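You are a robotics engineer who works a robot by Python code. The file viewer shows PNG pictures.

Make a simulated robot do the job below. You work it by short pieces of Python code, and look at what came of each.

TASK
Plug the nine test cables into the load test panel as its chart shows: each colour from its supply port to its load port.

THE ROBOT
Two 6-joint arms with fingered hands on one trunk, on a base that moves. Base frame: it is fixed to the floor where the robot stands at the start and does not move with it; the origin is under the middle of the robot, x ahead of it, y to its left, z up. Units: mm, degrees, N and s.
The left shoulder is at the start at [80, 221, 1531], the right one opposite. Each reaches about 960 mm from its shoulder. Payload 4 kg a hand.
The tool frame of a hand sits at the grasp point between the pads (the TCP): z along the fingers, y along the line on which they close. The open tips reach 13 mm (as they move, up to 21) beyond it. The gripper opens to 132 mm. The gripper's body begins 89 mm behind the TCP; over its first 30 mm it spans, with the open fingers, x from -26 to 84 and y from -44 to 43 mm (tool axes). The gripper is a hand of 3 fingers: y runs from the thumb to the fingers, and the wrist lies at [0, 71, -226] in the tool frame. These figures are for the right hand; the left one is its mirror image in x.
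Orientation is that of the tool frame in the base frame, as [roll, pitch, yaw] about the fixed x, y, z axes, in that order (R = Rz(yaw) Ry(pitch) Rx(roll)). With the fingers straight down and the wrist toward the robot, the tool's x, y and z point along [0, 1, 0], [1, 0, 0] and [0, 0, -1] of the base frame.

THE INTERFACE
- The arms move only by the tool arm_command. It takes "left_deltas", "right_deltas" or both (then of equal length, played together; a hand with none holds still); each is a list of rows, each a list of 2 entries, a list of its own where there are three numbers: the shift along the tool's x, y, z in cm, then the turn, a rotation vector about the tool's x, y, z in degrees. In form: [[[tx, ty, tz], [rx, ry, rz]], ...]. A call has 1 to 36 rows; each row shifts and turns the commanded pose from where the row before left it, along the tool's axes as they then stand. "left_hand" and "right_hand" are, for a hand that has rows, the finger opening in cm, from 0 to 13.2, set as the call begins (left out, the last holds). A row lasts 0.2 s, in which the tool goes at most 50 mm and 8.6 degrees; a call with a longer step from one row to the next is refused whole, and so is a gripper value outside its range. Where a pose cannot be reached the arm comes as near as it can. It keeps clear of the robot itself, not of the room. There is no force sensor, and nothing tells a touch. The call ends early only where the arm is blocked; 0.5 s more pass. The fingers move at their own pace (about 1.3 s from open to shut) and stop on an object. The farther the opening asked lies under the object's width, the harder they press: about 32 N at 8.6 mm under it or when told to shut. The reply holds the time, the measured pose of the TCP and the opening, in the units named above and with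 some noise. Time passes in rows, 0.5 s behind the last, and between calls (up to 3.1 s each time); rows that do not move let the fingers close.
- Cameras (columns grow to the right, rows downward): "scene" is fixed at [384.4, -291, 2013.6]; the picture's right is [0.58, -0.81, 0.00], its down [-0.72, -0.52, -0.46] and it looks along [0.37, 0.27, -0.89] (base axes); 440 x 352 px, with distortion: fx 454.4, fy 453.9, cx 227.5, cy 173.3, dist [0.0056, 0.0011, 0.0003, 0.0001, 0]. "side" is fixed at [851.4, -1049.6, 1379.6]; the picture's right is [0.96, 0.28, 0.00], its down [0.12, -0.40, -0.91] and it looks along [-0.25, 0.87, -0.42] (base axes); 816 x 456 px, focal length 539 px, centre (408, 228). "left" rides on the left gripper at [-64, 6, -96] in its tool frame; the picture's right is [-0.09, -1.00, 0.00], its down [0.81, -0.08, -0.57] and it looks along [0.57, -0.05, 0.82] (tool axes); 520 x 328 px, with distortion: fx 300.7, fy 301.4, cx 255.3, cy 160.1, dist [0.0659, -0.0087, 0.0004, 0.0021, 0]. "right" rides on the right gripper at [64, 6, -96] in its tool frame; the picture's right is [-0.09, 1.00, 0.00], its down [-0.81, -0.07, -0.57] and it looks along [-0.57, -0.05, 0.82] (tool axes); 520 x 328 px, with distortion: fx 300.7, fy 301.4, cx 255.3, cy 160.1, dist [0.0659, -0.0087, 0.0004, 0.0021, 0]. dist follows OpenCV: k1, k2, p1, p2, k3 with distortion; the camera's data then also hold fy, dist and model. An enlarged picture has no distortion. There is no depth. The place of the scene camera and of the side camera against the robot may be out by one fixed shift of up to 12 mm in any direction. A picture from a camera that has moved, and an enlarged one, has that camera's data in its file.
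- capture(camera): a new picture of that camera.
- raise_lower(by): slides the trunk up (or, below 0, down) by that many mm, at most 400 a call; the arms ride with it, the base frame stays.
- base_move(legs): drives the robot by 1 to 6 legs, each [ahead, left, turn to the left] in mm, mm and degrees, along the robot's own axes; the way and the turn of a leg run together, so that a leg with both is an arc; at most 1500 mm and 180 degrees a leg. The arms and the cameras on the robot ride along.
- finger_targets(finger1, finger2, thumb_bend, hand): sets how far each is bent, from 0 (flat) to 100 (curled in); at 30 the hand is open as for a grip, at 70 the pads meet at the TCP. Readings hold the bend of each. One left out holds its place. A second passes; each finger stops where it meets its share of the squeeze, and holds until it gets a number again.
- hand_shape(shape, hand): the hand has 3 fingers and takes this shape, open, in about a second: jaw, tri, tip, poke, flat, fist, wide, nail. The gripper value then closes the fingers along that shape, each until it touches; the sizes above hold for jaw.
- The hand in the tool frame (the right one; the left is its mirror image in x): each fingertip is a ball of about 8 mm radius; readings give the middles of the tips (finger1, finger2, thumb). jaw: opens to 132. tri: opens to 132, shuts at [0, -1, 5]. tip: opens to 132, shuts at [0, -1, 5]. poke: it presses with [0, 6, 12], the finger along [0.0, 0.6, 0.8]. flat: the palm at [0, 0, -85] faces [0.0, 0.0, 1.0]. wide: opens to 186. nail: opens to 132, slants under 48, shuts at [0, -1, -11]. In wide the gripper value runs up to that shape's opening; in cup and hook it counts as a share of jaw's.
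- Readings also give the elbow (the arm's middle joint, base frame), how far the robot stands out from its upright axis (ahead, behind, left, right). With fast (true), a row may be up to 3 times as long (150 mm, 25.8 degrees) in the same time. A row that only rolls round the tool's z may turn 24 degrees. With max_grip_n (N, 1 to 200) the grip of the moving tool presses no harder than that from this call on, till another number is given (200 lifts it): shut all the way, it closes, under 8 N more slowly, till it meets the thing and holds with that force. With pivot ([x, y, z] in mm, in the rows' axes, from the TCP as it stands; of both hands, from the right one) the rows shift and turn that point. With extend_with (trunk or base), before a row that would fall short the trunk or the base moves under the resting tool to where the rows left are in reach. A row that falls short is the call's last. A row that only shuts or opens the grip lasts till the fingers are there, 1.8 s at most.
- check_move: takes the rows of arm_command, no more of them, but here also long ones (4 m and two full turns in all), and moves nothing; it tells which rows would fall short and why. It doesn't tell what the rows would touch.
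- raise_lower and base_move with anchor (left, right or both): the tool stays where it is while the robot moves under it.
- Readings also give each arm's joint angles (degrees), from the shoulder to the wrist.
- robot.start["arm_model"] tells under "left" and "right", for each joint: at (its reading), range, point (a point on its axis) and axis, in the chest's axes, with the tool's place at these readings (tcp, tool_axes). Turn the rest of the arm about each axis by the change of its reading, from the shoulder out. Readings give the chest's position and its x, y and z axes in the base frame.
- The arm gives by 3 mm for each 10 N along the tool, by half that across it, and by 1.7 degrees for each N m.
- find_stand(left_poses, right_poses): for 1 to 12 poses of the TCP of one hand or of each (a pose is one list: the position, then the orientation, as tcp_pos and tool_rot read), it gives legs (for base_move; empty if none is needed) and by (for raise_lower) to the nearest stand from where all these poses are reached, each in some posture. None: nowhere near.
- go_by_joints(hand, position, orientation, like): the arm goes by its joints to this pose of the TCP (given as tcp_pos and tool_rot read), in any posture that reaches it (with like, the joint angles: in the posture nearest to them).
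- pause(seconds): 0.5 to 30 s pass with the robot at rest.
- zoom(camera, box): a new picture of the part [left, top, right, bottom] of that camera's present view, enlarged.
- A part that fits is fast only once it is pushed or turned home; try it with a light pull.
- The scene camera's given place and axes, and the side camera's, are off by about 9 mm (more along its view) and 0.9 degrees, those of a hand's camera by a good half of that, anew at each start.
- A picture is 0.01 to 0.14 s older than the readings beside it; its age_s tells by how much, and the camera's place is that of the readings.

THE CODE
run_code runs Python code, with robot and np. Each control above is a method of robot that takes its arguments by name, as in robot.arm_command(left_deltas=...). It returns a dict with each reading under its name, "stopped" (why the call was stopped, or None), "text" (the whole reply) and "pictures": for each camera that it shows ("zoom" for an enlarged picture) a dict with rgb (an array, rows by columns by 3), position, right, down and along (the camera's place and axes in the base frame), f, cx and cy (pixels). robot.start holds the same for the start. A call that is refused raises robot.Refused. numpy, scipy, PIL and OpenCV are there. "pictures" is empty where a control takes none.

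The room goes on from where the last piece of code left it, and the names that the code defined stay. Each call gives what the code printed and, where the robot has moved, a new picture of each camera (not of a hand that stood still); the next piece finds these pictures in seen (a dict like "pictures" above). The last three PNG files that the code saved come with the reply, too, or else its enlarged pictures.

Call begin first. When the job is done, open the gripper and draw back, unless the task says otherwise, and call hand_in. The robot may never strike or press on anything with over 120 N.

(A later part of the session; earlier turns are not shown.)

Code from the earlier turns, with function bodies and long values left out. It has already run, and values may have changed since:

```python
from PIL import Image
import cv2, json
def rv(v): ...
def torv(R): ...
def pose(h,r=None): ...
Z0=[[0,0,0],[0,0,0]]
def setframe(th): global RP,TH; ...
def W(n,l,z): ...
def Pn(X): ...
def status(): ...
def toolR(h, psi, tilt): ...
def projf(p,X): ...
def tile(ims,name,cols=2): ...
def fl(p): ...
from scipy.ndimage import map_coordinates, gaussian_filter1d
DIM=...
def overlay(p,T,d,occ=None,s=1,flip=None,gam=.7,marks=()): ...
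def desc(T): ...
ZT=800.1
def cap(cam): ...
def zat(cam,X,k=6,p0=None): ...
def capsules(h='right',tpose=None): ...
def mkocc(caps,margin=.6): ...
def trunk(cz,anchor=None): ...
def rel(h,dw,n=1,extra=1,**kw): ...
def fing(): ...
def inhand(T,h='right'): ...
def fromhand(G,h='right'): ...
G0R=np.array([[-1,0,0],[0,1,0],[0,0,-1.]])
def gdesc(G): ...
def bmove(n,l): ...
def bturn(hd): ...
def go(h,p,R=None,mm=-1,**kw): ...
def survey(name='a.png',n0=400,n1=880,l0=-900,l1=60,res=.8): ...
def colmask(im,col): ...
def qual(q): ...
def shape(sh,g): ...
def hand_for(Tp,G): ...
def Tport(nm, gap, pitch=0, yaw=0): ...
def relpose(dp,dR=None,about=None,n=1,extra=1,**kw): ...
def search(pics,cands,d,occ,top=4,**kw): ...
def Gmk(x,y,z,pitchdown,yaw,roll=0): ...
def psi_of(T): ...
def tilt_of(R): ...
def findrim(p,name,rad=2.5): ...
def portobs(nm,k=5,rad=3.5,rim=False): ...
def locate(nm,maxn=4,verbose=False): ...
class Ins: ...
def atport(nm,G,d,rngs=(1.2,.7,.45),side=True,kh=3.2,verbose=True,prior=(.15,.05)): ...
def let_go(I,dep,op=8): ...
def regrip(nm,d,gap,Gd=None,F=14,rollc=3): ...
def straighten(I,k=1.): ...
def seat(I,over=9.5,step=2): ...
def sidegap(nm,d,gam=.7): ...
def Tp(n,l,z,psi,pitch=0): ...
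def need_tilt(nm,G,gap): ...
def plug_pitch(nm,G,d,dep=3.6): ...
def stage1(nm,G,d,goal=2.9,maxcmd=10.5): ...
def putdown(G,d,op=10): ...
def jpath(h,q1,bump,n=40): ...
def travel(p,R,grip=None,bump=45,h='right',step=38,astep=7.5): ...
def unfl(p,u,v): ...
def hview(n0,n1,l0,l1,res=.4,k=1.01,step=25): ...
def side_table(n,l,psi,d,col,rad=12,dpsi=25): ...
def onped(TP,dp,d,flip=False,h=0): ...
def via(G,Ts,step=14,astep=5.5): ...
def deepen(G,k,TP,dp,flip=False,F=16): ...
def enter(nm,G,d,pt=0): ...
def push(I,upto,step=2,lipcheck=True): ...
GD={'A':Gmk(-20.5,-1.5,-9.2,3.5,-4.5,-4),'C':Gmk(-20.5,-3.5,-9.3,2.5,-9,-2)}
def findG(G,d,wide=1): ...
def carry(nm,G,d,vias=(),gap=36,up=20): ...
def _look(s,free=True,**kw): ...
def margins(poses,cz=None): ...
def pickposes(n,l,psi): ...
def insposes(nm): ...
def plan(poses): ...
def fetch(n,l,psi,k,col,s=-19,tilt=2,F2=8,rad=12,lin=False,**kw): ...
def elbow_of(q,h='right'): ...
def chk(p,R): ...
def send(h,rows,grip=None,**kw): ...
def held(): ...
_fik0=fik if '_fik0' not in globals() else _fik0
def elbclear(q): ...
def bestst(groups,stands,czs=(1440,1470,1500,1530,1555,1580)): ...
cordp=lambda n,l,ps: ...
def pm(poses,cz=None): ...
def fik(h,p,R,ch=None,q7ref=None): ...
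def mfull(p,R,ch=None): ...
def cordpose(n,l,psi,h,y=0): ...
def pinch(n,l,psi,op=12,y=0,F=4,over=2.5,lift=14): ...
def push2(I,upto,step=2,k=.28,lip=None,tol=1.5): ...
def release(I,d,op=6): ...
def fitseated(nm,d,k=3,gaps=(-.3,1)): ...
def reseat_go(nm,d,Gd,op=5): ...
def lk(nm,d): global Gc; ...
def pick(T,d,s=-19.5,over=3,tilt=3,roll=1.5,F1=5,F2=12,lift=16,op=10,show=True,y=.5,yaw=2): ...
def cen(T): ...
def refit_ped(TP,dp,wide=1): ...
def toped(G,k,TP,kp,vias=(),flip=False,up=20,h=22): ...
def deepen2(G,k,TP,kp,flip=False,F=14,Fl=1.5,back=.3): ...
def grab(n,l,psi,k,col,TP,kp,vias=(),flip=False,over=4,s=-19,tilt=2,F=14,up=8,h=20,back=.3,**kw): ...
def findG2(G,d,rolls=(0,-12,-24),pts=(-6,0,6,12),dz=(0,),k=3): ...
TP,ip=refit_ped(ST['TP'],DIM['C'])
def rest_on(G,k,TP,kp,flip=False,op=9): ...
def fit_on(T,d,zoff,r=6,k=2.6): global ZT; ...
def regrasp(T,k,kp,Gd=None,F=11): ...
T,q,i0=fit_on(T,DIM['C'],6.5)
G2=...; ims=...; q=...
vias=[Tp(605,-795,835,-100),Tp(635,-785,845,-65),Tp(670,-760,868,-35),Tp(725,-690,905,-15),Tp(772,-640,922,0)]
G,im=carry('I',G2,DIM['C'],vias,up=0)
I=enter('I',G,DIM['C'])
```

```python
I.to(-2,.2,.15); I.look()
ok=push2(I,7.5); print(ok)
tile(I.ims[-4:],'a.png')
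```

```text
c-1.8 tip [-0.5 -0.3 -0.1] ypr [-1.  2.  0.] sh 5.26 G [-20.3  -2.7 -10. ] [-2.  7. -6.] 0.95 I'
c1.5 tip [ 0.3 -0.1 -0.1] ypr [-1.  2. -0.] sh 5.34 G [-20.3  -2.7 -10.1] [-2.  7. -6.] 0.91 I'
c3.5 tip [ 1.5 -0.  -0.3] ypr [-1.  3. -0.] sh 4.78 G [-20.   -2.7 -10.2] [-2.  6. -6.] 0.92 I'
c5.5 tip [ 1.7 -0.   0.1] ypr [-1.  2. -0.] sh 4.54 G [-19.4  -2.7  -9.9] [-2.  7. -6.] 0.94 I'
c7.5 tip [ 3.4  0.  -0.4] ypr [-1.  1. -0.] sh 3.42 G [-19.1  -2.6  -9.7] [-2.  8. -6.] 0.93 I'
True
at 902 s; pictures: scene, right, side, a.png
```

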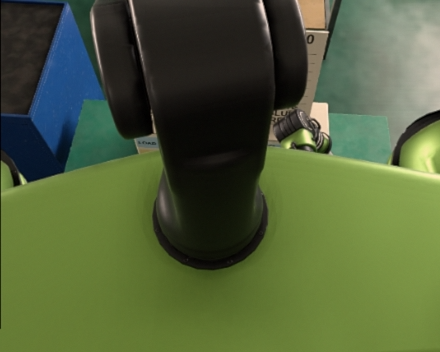

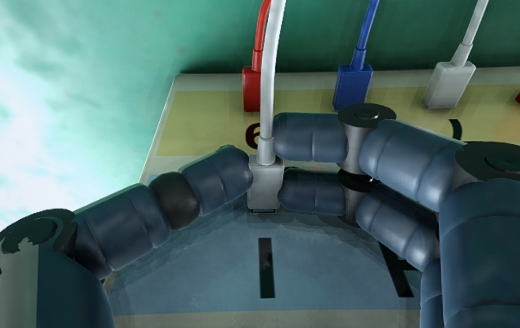

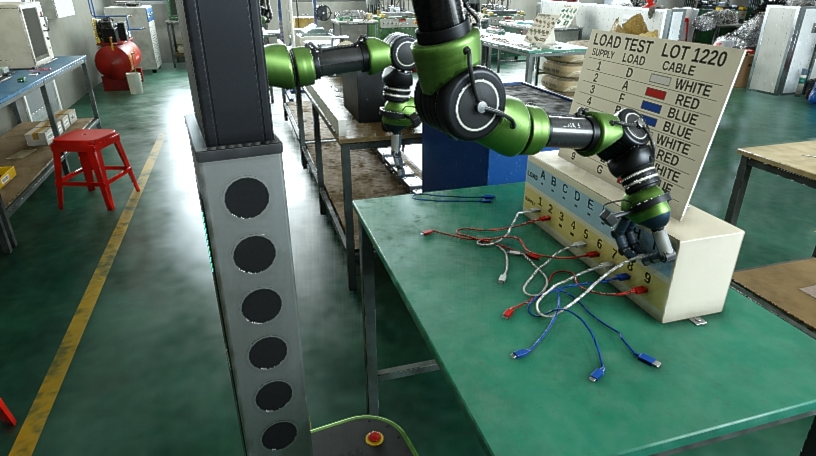

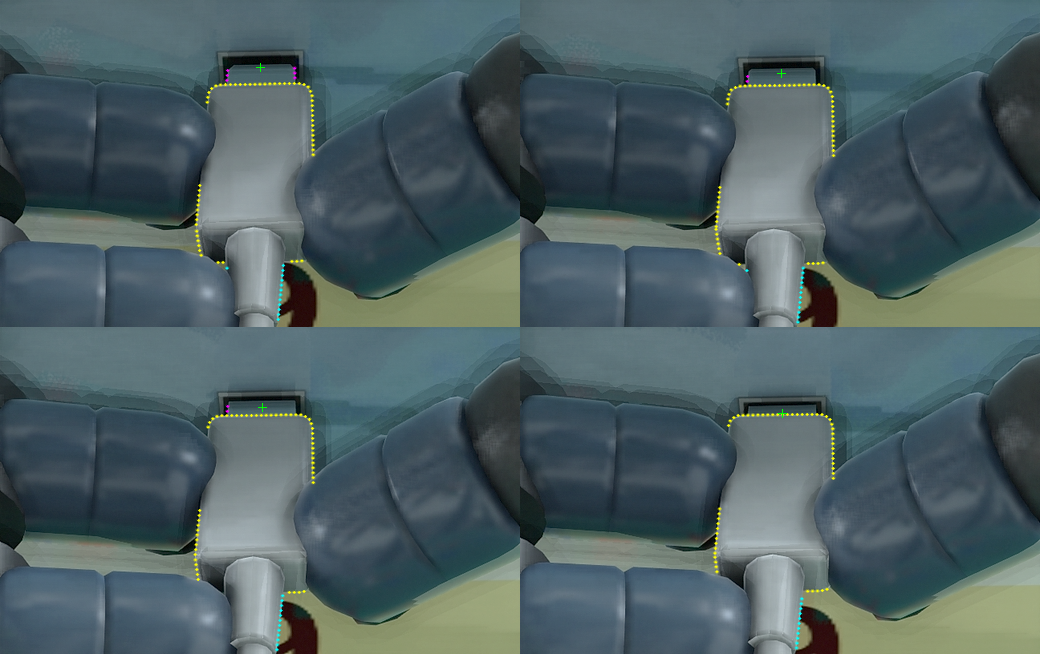

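```python
ok=push2(I,15.5); print(ok)
tile(I.ims[-4:],'a.png')
```

```text
c9.5 tip [ 3.6  0.  -0.2] ypr [-1.  1. -0.] sh 3.14 G [-18.7  -2.6  -9.7] [-2.  8. -6.] 0.96 I'
c11.5 tip [4.6 0.1 0.2] ypr [-0.  2. -0.] sh 1.62 G [-18.3  -2.3 -10.2] [-2.  8. -6.] 0.84 I'
c13.5 tip [ 6.8  1.3 -0.3] ypr [-0. -1. -0.] sh 1.78 G [-18.1  -2.3  -9.6] [-1. 10. -6.] 0.93 
c15.5 tip [ 6.9  1.3 -0.2] ypr [-0. -0.  0.] sh 1.66 G [-17.9  -2.2  -9.9] [-1.  9. -5.] 0.98 
True
at 908 s; pictures: scene, right, side, a.png
```

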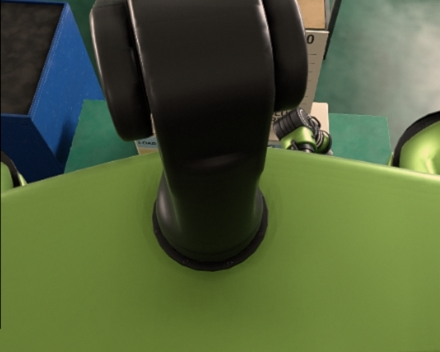

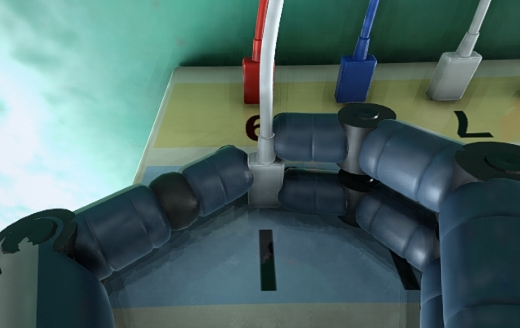

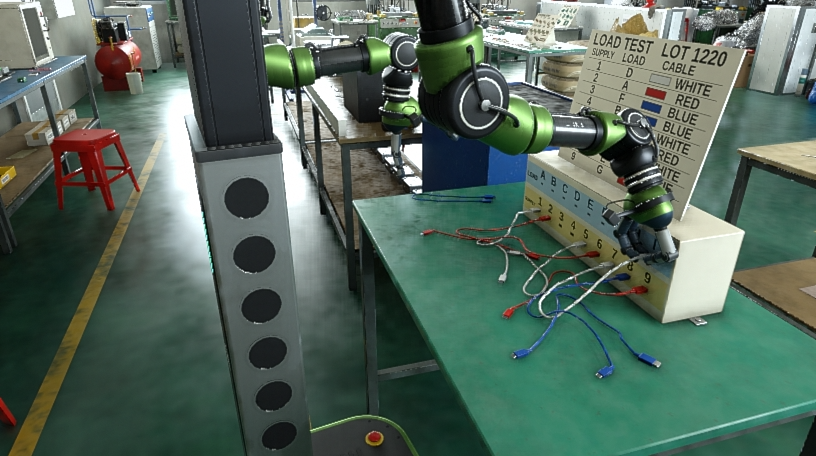

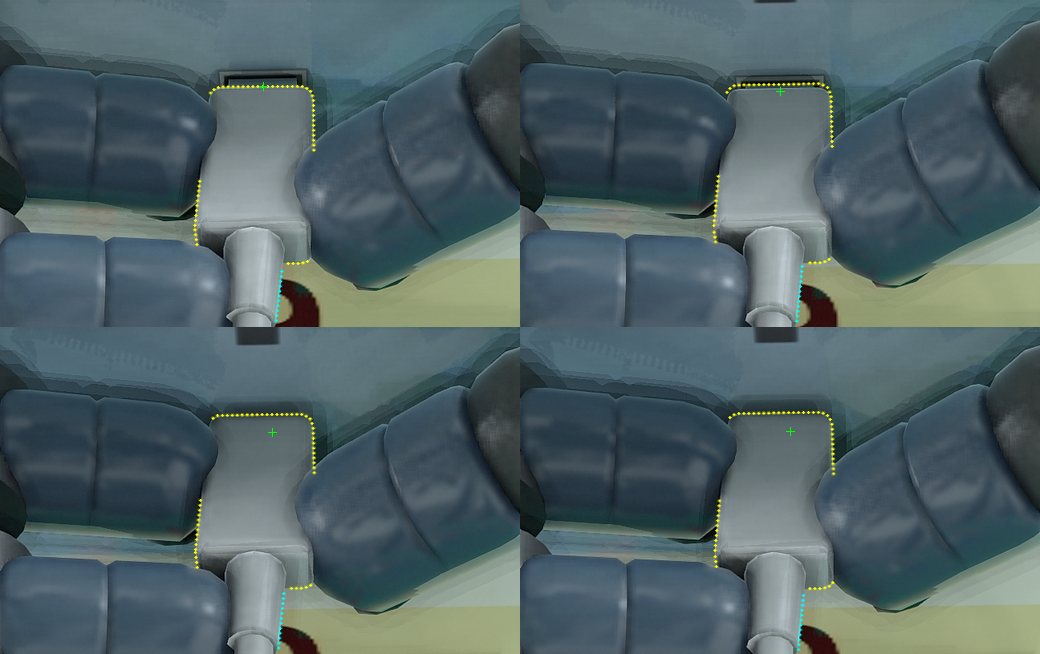

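```python
release(I,DIM['C']); go('right',W(680,-450,960),toolR('right',0,5),step=22,mm=-3); send('right',[Z0])
ims=[sidegap('I',DIM['C'])[1],sidegap('9',DIM['A'])[1]]; tile(ims,'b.png'); survey('a.png')
```

```text
I side gap -0.26 dz 0.05  ] yaw 0.3 pitch(up+) -0.5 roll 1.3 [0.94]
9 side gap -0.34 dz -0.38 ] yaw -0.1 pitch(up+) 1.6 roll -1.5 [0.98]
at 916 s; pictures: scene, right, side, b.png, a.png
```

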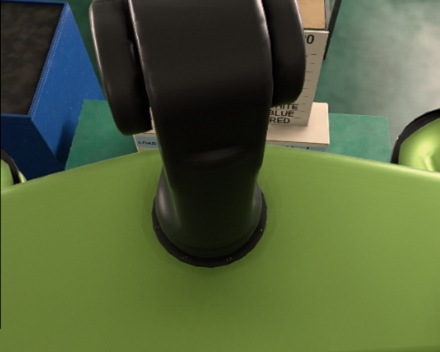

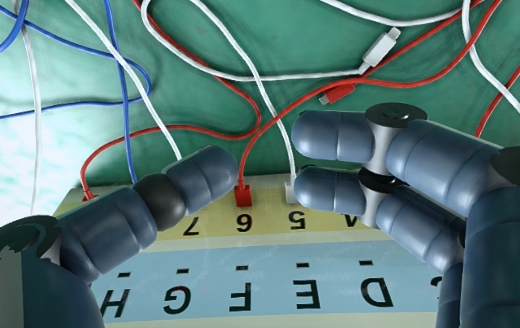

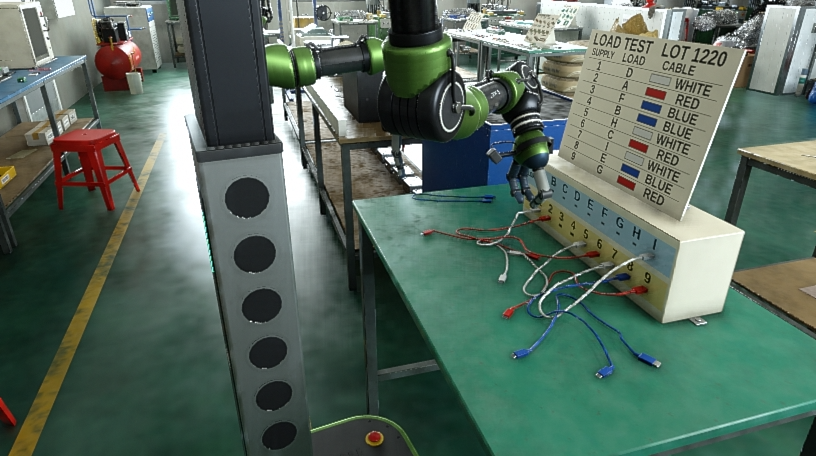

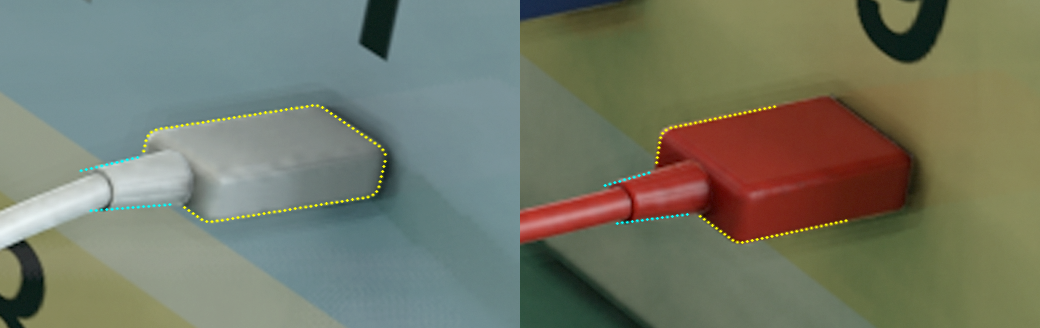

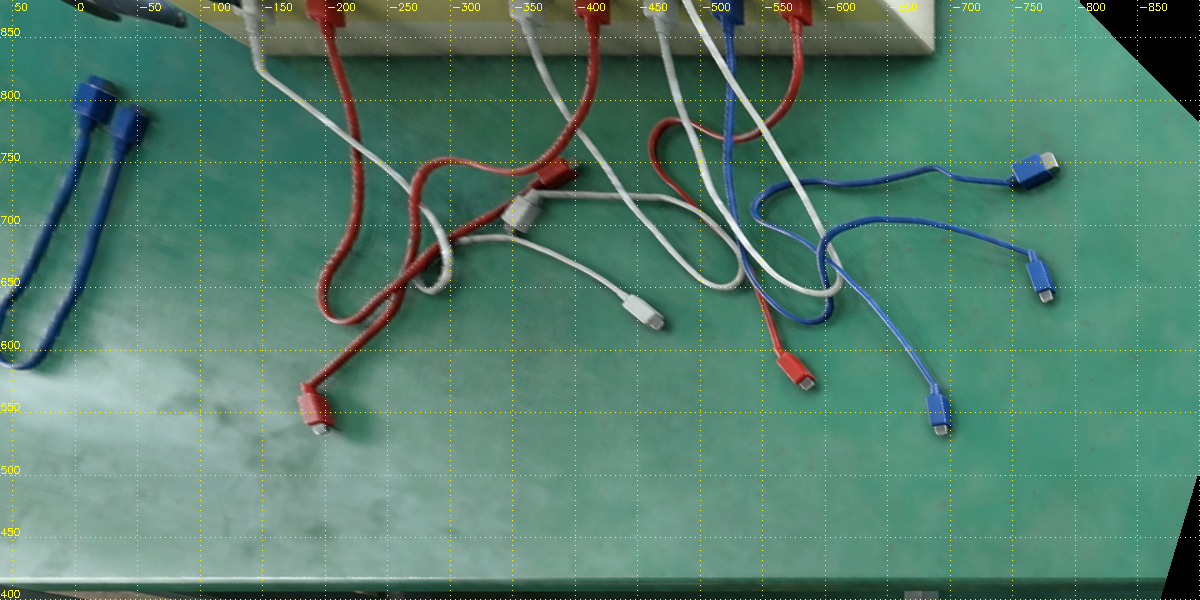

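```python
p,R=W(640,-370,900),toolR('right',0,0)
print(chk(p,R)[:100])
go('right',p,R,step=20,grip=120,mm=-12); send('right',[Z0])
Image.fromarray(hview(580,820,-540,-200,res=.28,step=20)).save('a.png')
```

```text
every row is in reach
right fingertips at the last pose, as now bent (base frame): [[720.0, 36.0, 91
at 918 s; pictures: scene, right, side, a.png
```

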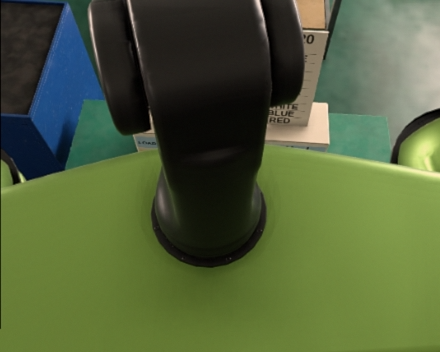

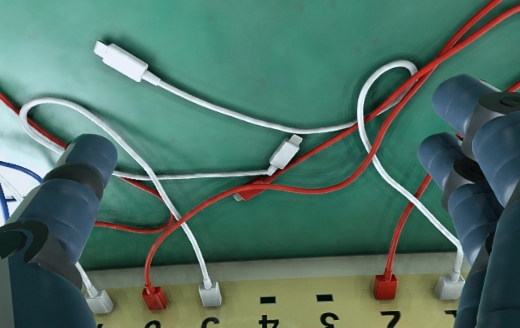

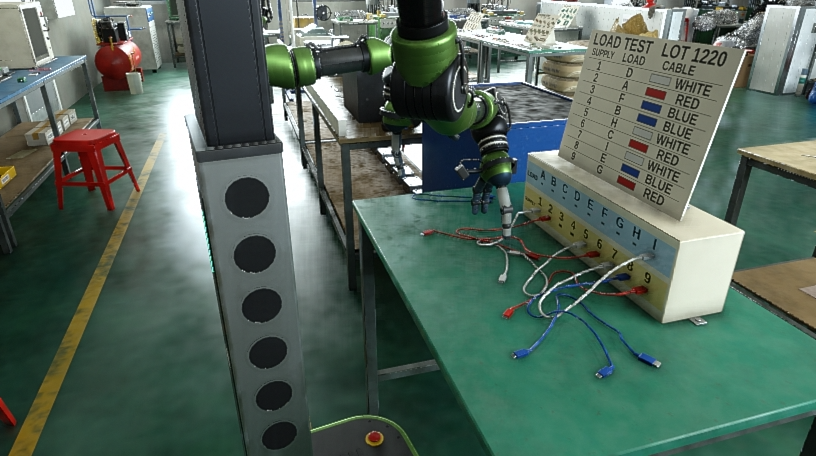

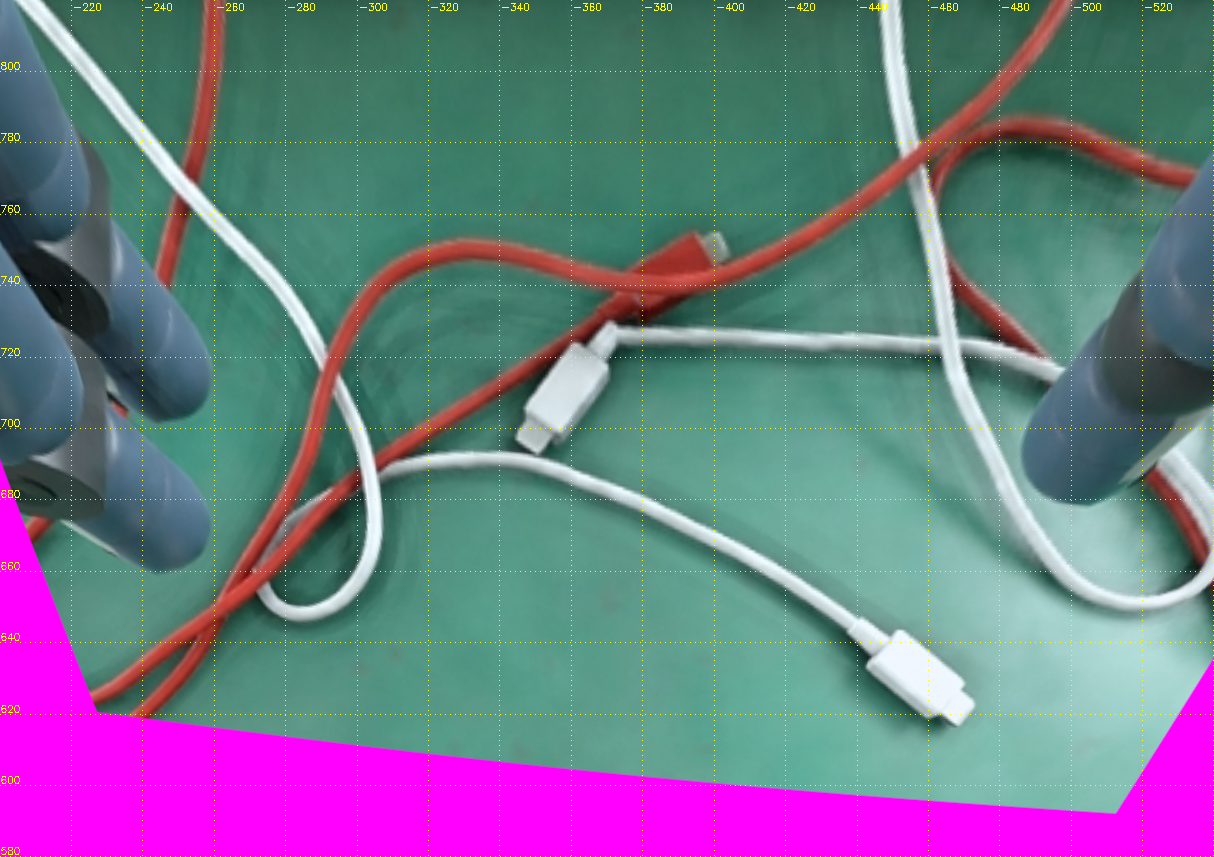

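```python
way=[(724,-422,797,88),(724,-422,830,88),(715,-435,905,88),(620,-450,905,92),(520,-420,895,100),(545,-490,806,100)]
ps=[(W(n,l,z),toolR('right',a,1)) for n,l,z,a in way]
for cz in (1480,1520,1550,1585): print(cz,pm(ps,cz),pm(pickposes(530,-430,105),cz))
for p,R in ps: q,m=fik('right',p,R); print(q.round(),elbow_of(q).round(),round(_fik0('right',p,R)[1]))
```

```text
1480 [12, 14, 19, 31, 27, 32] [37, 35]
1520 [10, 12, 19, 37, 34, 29] [32, 37]
1550 [9, 10, 18, 40, 38, 25] [28, 35]
1585 [10, 9, 16, 36, 38, 21] [24, 30]
[ -29.    8.    0.   53.  -42.  -35. -112.] [ 156. -176. -365.] 14
[ -29.    5.    0.   64.  -36.  -41. -119.] [ 136. -187. -370.] 19
[ -28.   -2.    0.   85.  -28.  -53. -131.] [  97. -209. -376.] 30
[ -36.  -15.    0.   97.  -31.  -54. -126.] [  26. -256. -371.] 36
[ -57.  -21.    0.  100.  -37.  -59. -111.] [  23. -303. -363.] 38
[ -41.  -21.    0.   84.  -41.  -36. -113.] [  -0. -285. -363.] 21
at 918 s; pictures: none, as the robot has not moved
```

```python
go('right',W(680,-440,900),toolR('right',40,1),step=20,grip=11,mm=-12); go('right',W(715,-432,865),toolR('right',88,1),step=20)
ims=pinch(724.5,-430,88,op=11)
tile(ims,'a.png')
```

```text
w 0.2 tips [[12.4, 2.1, -10.9], [-12.0, 2.0, -12.2], [0.6, -10.6, -13.7]]
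w 0.2 tips [[11.5, 0.7, -11.5], [-12.0, 0.9, -11.7], [0.5, -9.9, -12.5]]
at 929 s; pictures: scene, right, side, a.png
```

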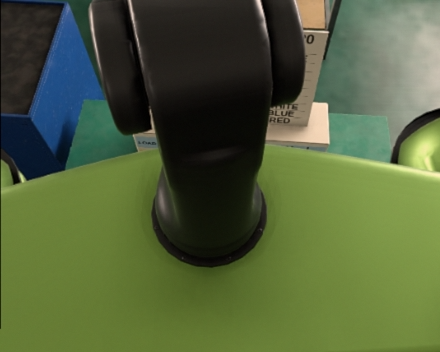

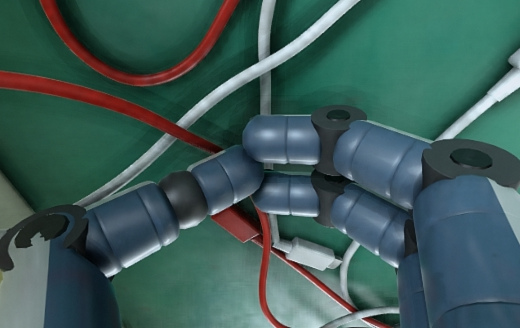

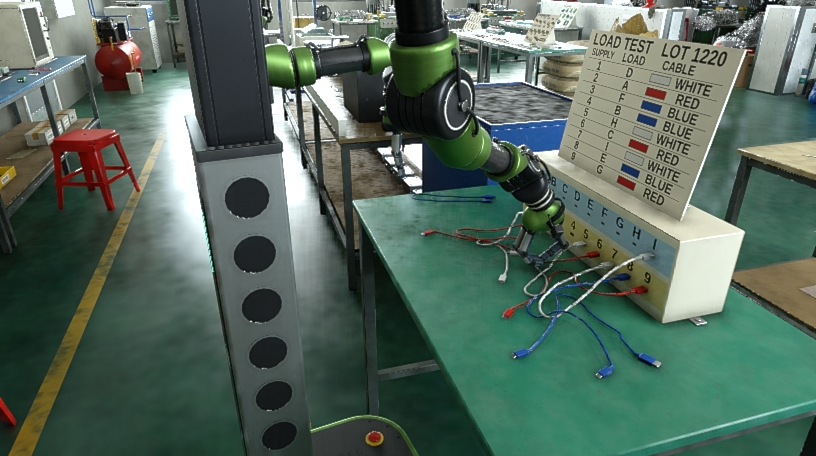

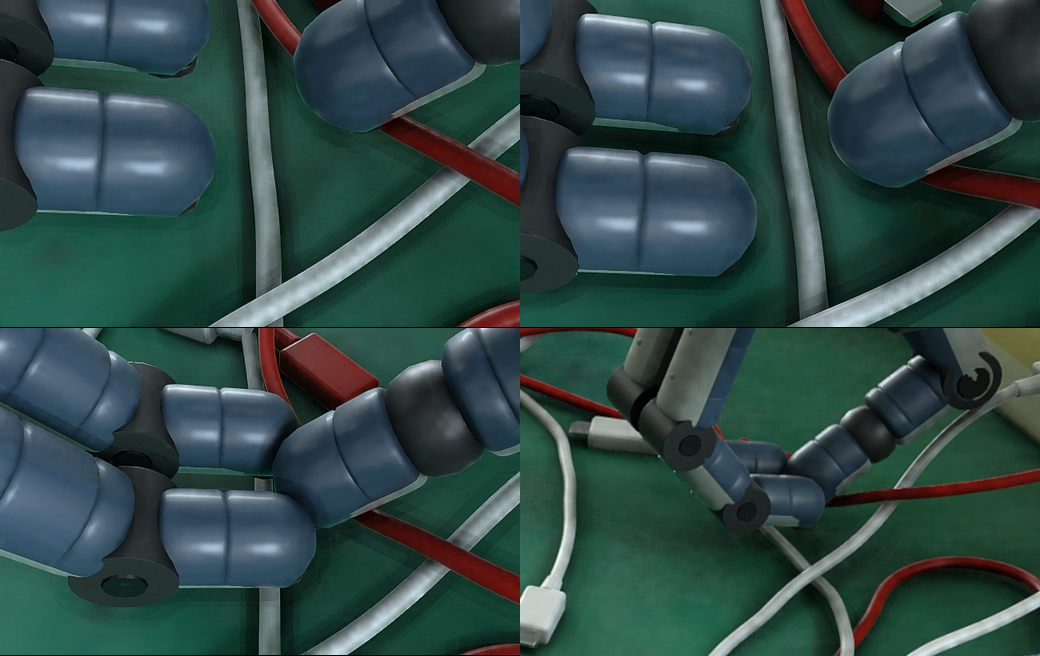

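```python
rel('right',[0,0,18],n=2)
tile([fl(zat('right',W(730,-420,820),1.6)),zat('side',W(730,-420,820),7)['rgb'][64:392,148:668]],'a.png')
```

```text
at 930 s; pictures: scene, right, side, a.png
```

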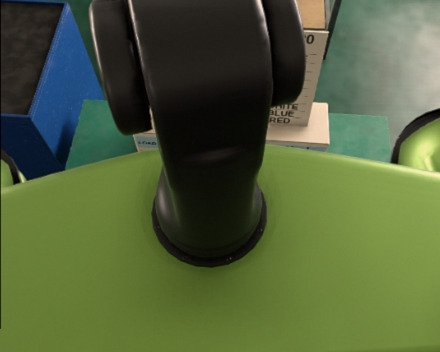

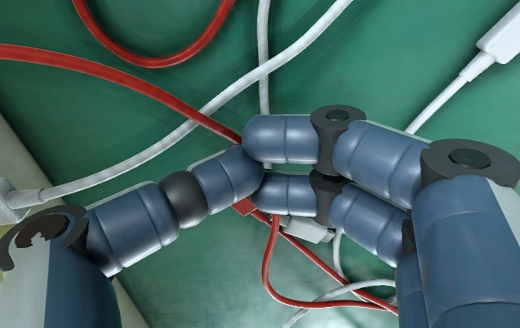

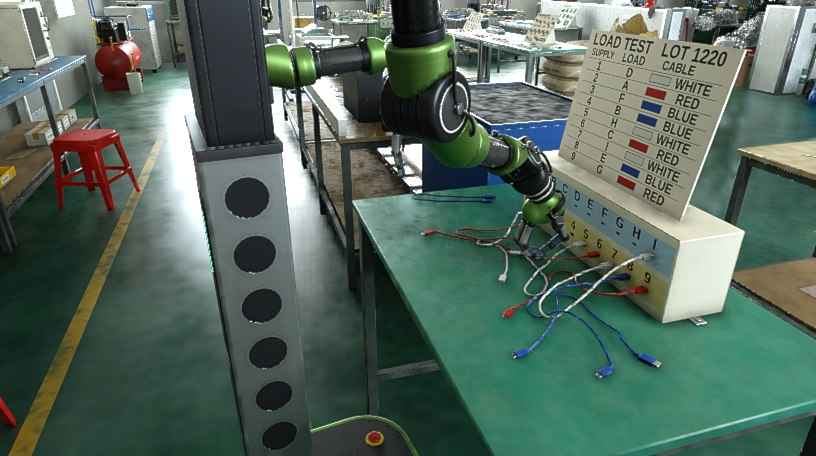

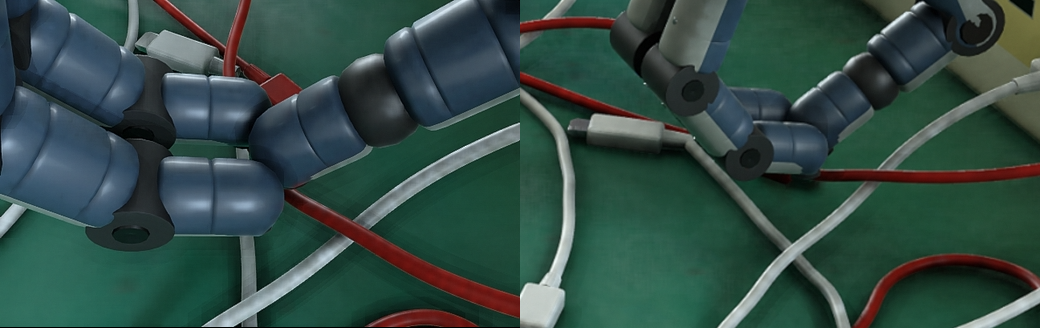

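```python
p,R=W(760,-400,826),toolR('right',118,1); print(pm([(p,R)]))
go('right',W(735,-415,838),toolR('right',110,1),step=10); go('right',p,R,step=8)
send('right',[Z0]*2,grip=18,max_grip_n=200); rel('right',W(-3,0,30),n=3); go('right',W(700,-425,880),toolR('right',88,1),step=15); send('right',[Z0])
tile([fl(cap('right')),zat('side',W(735,-400,810),6)['rgb'][64:392,148:668]],'a.png'); Image.fromarray(hview(660,800,-480,-320,res=.25,step=10)).save('b.png')
```

```text
[-3]
Traceback (most recent call last):
  File "code158", line 2, in <module>
    go('right',W(735,-415,838),toolR('right',110,1),step=10); go('right',p,R,step=8)
                                                              ~~^^^^^^^^^^^^^^^^^^^^
  File "code33", line 12, in go
    if m<mm: raise RuntimeError('UNREACHABLE margin %.1f q %s'%(m,q.round()))
             ^^^^^^^^^^^^^^^^^^^^^^^^^^^^^^^^^^^^^^^^^^^^^^^^^^^^^^^^^^^^^^^^
RuntimeError: UNREACHABLE margin -3.1 q [ -23.   11.    0.   55.   -2.  -26. -175.]
at 932 s; pictures: scene, right, side
```

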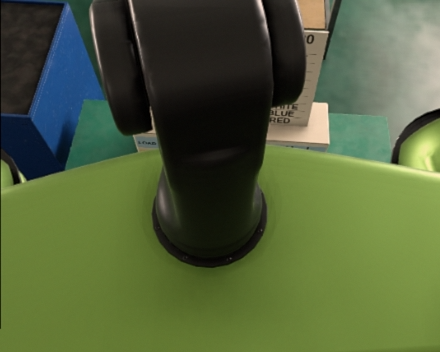

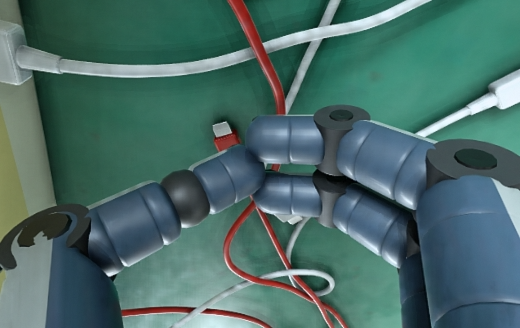

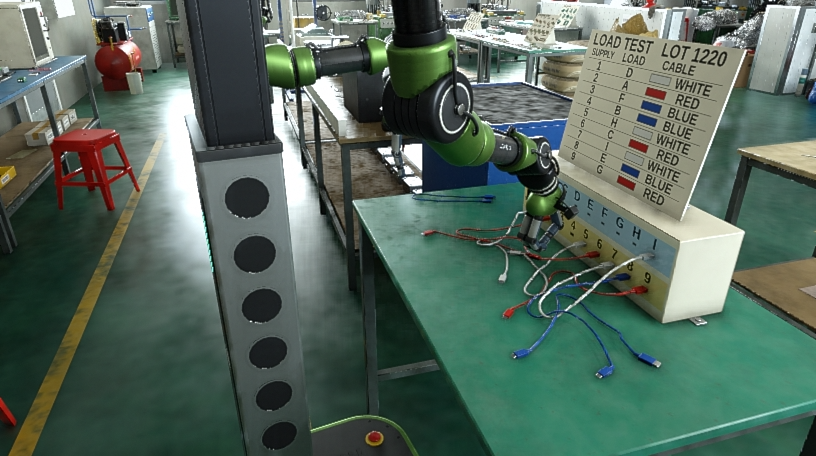

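```python
p,R=W(760,-402,828),toolR('right',103,1)@rv([8,0,0]); print(pm([(p,R)]),max(Pn(a)[0]+r for u,v,r in capsules(tpose=(p,R)) for a in (u,v)))
go('right',p,R,step=8)
send('right',[Z0]*2,grip=14,max_grip_n=200); rel('right',W(-4,0,30),n=3); go('right',W(700,-425,880),toolR('right',88,1),step=15); send('right',[Z0])
tile([fl(cap('right')),zat('side',W(735,-400,810),6)['rgb'][64:392,148:668]],'a.png'); Image.fromarray(hview(660,800,-480,-320,res=.25,step=10)).save('b.png')
```

```text
[10] 815.4115152823197
at 937 s; pictures: scene, right, side, a.png, b.png
```

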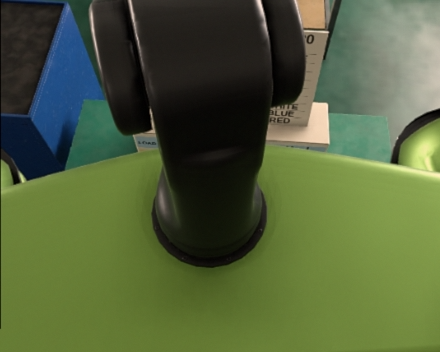

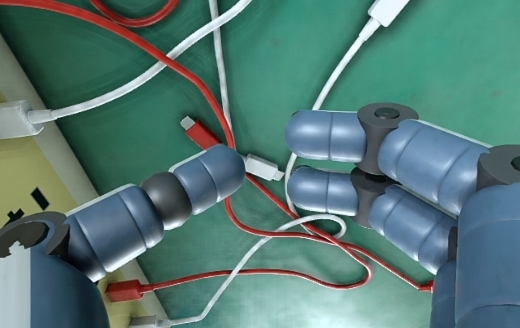

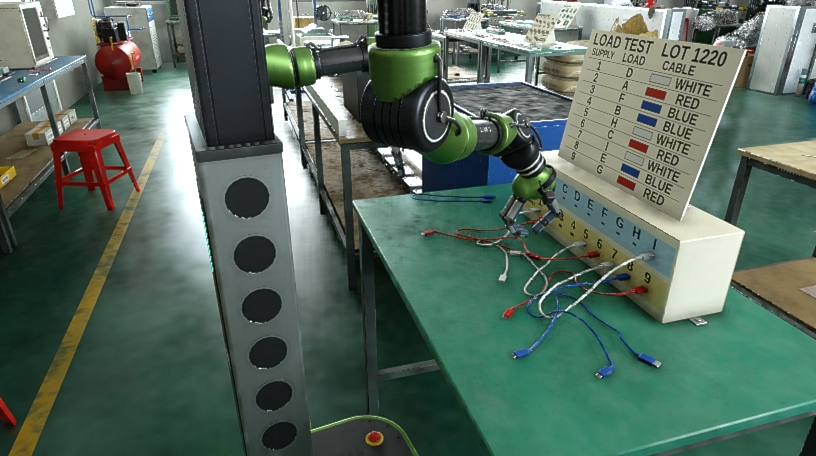

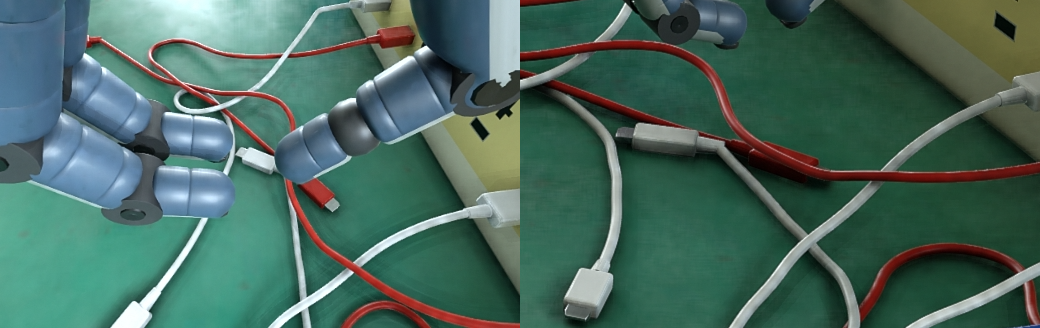

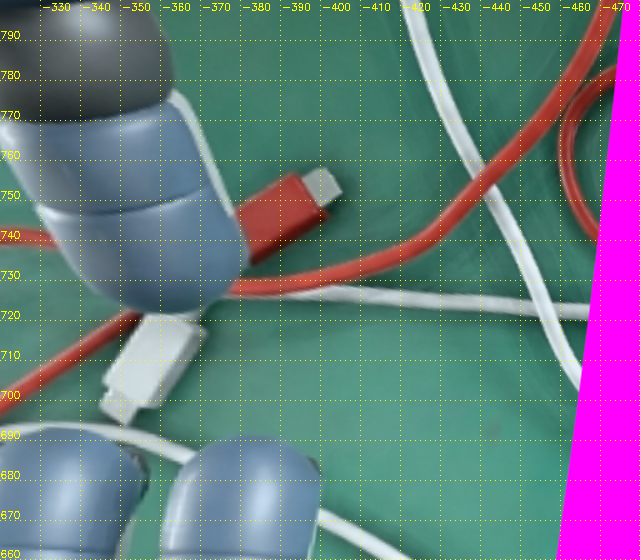

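```python
def cordz(n,l,dirdeg,col,half=14):
    # where the cord near (n,l) is, from the hand and the side camera
    out=[]
    for cam,k in (('right',2.),('side',8)):
        p=zat(cam,W(n,l,806),k); out.append(p)
    u=RP@rv([0,0,dirdeg]); best=[]
    for s in (-8,0,8):
        O=W(n,l,0)+u[:,0]*s; ys=np.arange(-half,half+.1,.5); zs=np.arange(ZT+1.5,ZT+30,.5); X=O+ys[:,None,None]*u[:,1]+zs[None,:,None]*np.array([0,0,1.]); sc=1
        for p in out:
            m=cv2.GaussianBlur(colmask(p['rgb'],col).astype(np.float32),(0,0),3); uv=projf(p,X.reshape(-1,3)); sc=sc*map_coordinates(m,[uv[:,1],uv[:,0]],order=1).reshape(len(ys),len(zs))
        w=np.clip(sc-sc.max()*.85,0,None); c=(X*w[...,None]).sum((0,1))/w.sum(); best.append(Pn(c).round(1)); 
    print(best); return np.array(best),[fl(out[0]),out[1]['rgb'][64:392,148:668]]
p,R=W(725,-345,850),toolR('right',85,1); print(pm([(p,R),(W(738,-335,797),R),(W(775,-312,815),toolR('right',65,1)@rv([12,0,0]))]),{cz:pm([(p,R),(W(738,-335,797),R),(W(775,-312,815),toolR('right',65,1)@rv([12,0,0]))],cz) for cz in (1480,1520)})
```

```text
[3, 0, -21] {1480: [1, 3, 12], 1520: [0, 6, 7]}
at 937 s; pictures: none, as the robot has not moved
```

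```python
groups={'R2c':[[(W(738,-335,z),toolR('right',85,1)) for z in (797,840)]+[(W(775,-312,815),toolR('right',65,1)@rv([12,0,0]))]],'W2c':[[(W(724,-430,z),toolR('right',88,1)) for z in (797,905)]],'W2lay':[[(W(530,-420,895),toolR('right',a,1)),(W(550,-490,800),toolR('right',a,1))] for a in (100,60)],'W2C':[pickposes(530,-430,105)],'pW1f':[pickposes(630,-455,58)],'H':[insposes('H')],'R1C':[pickposes(741,-381,-62)],'A':[insposes('A')],'S3':[insposes('3')],'R3C':[pickposes(590,-572,-140)]}
bestst(groups,[(248,-334,34),(265,-340,20),(270,-340,10),(270,-330,0),(275,-370,15),(250,-320,15)])
```

```text
(248, -334, 34) R2c 21@1555/0 | W2c -6@1580/0 | W2lay 0@1440/1 | W2C 8@1500/0 | pW1f -2@1580/0 | H 17@1440/0 | R1C 3@1580/0 | A 7@1580/0 | S3 18@1555/0 | R3C -16@1580/0
(265, -340, 20) R2c 18@1440/0 | W2c 19@1530/0 | W2lay 26@1580/1 | W2C 17@1530/0 | pW1f 31@1555/0 | H 22@1580/0 | R1C 5@1580/0 | A 9@1580/0 | S3 14@1530/0 | R3C -7@1580/0
(270, -340, 10) R2c 7@1580/0 | W2c 22@1530/0 | W2lay 30@1580/1 | W2C 21@1500/0 | pW1f 35@1500/0 | H 25@1555/0 | R1C 2@1555/0 | A 4@1555/0 | S3 11@1500/0 | R3C 7@1580/0
(270, -330, 0) R2c 4@1580/0 | W2c 20@1530/0 | W2lay 33@1555/1 | W2C 24@1470/0 | pW1f 36@1470/0 | H 24@1530/0 | R1C 0@1530/0 | A 4@1500/0 | S3 10@1470/0 | R3C 7@1580/0
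(275, -370, 15) R2c 8@1580/0 | W2c 26@1500/0 | W2lay 28@1580/1 | W2C 24@1555/0 | pW1f 34@1500/0 | H 24@1580/0 | R1C 1@1555/0 | A 5@1555/0 | S3 12@1530/0 | R3C 0@1580/0
(250, -320, 15) R2c 14@1440/0 | W2c 16@1555/0 | W2lay 27@1580/1 | W2C 16@1470/0 | pW1f 33@1500/0 | H 27@1555/0 | R1C 1@1555/0 | A 8@1555/0 | S3 13@1530/0 | R3C 5@1580/0
at 937 s; pictures: none, as the robot has not moved
```

```python
go('right',W(640,-470,940),toolR('right',60,1),step=22)
bturn(17); bmove(265,-360); trunk(1560); status()
go('right',W(715,-340,865),toolR('right',85,1),step=22); send('right',[Z0])
c,ims=cordz(738,-340,90,'r'); tile(ims,'a.png')
```

```text
base [ 245.38 -434.36   17.1 ]
base [ 269.07 -362.78   17.2 ]
left [523.33 -73.12 980.6 ] [148.0, -0.1, 134.2] w 131.8 q [-4.8, -30.0, 0.0, 125.1, -0.2, -103.2, -0.3]
right [ 659.07 -327.47  915.7 ] [-179.8, 0.8, -78.5] w 14.0 q [-36.0, -11.6, 0.0, 100.4, -39.0, -78.0, -101.2]
base [421.0, -163.5, 49.4] chest [419.1, -162.7, 1560.7] t 943.3
[array([ 735.9, -348. ,  818.1]), array([ 737.2, -340. ,  818.2]), array([ 736.4, -332. ,  819.5])]
at 945 s; pictures: scene, right, left, side, a.png
```

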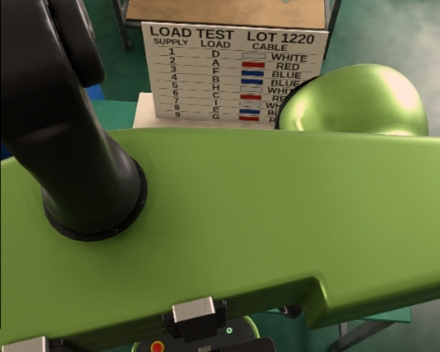

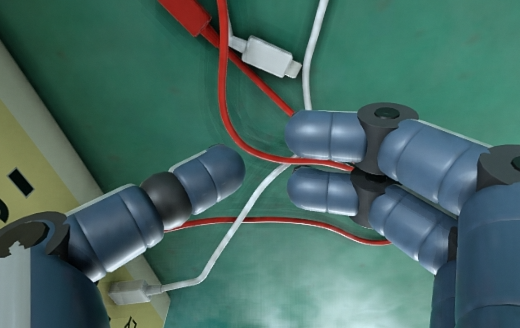

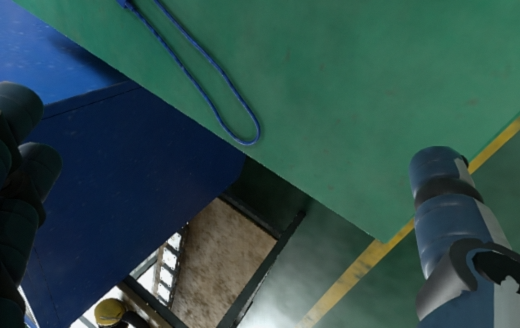

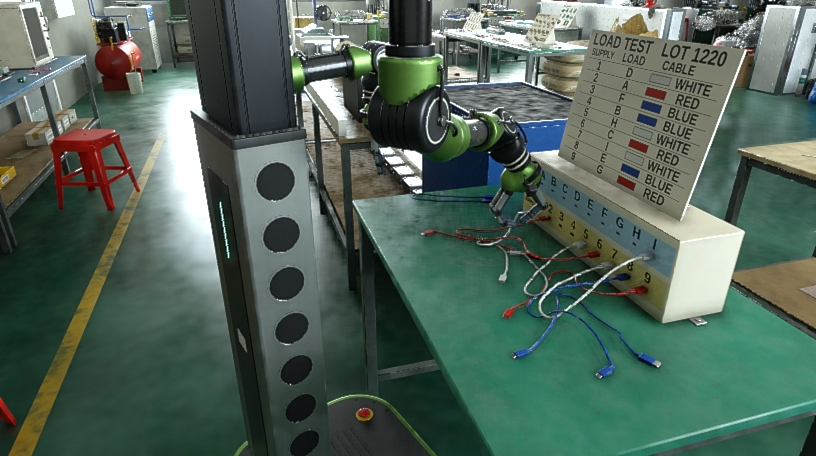

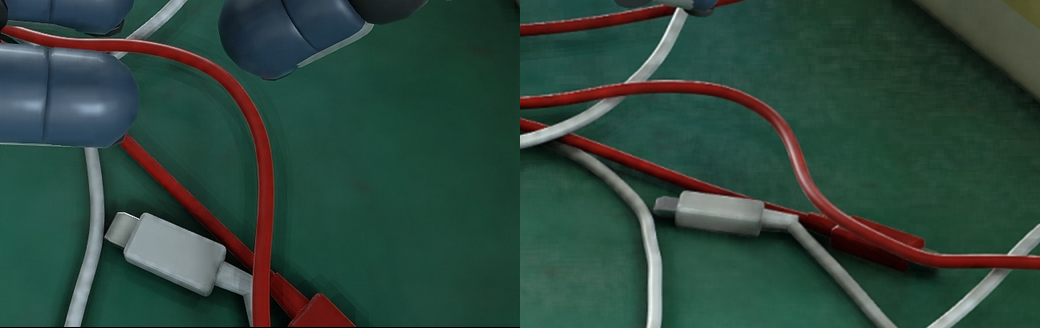

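```python
p,R=W(736.5,-345,810.5),toolR('right',88,1)
shape('nail',16); go('right',p+[0,0,22],R,step=12); go('right',p,R,step=6); send('right',[Z0]); send('right',[Z0],grip=0,max_grip_n=5); send('right',[Z0]*2); print(fing())
i0=fl(zat('right',p,1.6))
p2,R2=W(779,-322,803),toolR('right',78,1)@rv([12,0,0]); cs=capsules(tpose=(p2,R2)); print(pm([(p2,R2)]),max(Pn(a)[0]+r for u,v,r in cs for a in (u,v)),[Pn(v).round() for u,v,r in cs[8:11]],min(a[2]-r for u,v,r in cs for a in (u,v)))
go('right',W(755,-335,820),toolR('right',84,1)@rv([6,0,0]),step=8); send('right',[Z0])
tile([i0,fl(zat('right',pose('right')[0],1.6)),zat('side',W(750,-360,815),6)['rgb'][64:392,148:668]],'a.png')
```

```text
w 0.1 tips [[11.7, 4.9, -8.5], [-11.6, 5.6, -9.7], [-0.2, -6.8, -10.8]]
[11] 827.8046087668687 [array([ 796., -326.,  832.]), array([ 816., -331.,  860.]), array([ 773., -322.,  904.])] 798.6205525844629
at 952 s; pictures: scene, right, side, a.png
```

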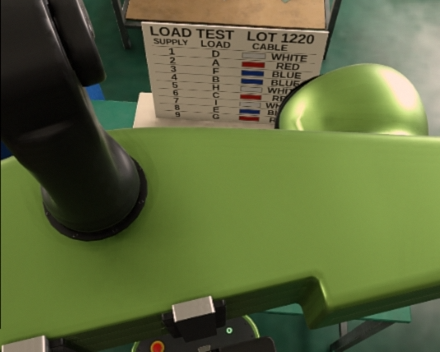

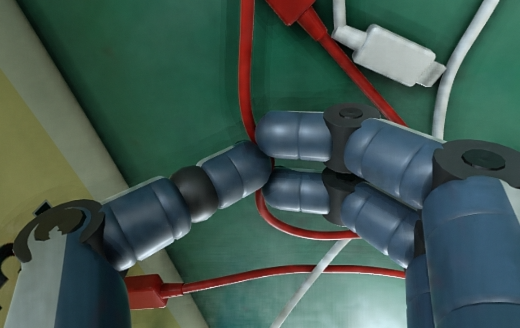

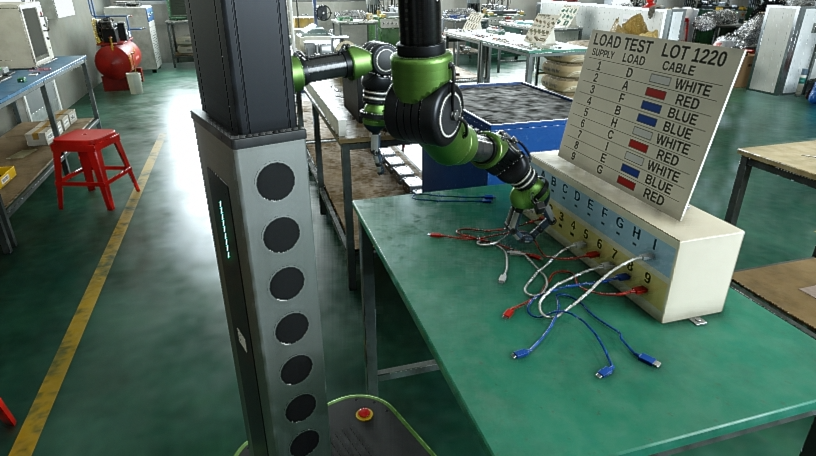

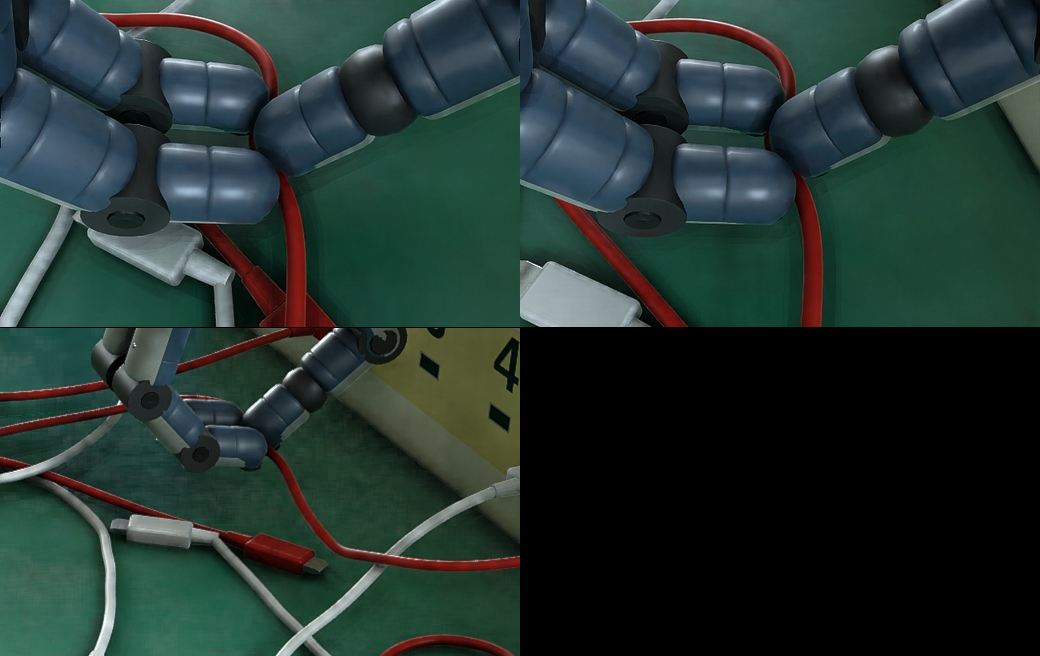

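```python
go('right',W(778,-318,807),R2,step=7); send('right',[Z0]); send('right',[Z0]*2,grip=12,max_grip_n=200); rel('right',W(-3,0,28),n=3)
go('right',W(700,-432,865),toolR('right',88,1),step=18); send('right',[Z0])
c,ims=cordz(724,-420,88,'w'); Image.fromarray(hview(660,810,-480,-320,res=.25,step=10)).save('b.png'); tile(ims,'a.png')
```

```text
[array([ 723.7, -428. ,  810. ]), array([ 724.4, -420. ,  811.2]), array([ 724.7, -412. ,  813.6])]
at 959 s; pictures: scene, right, side, b.png, a.png
```

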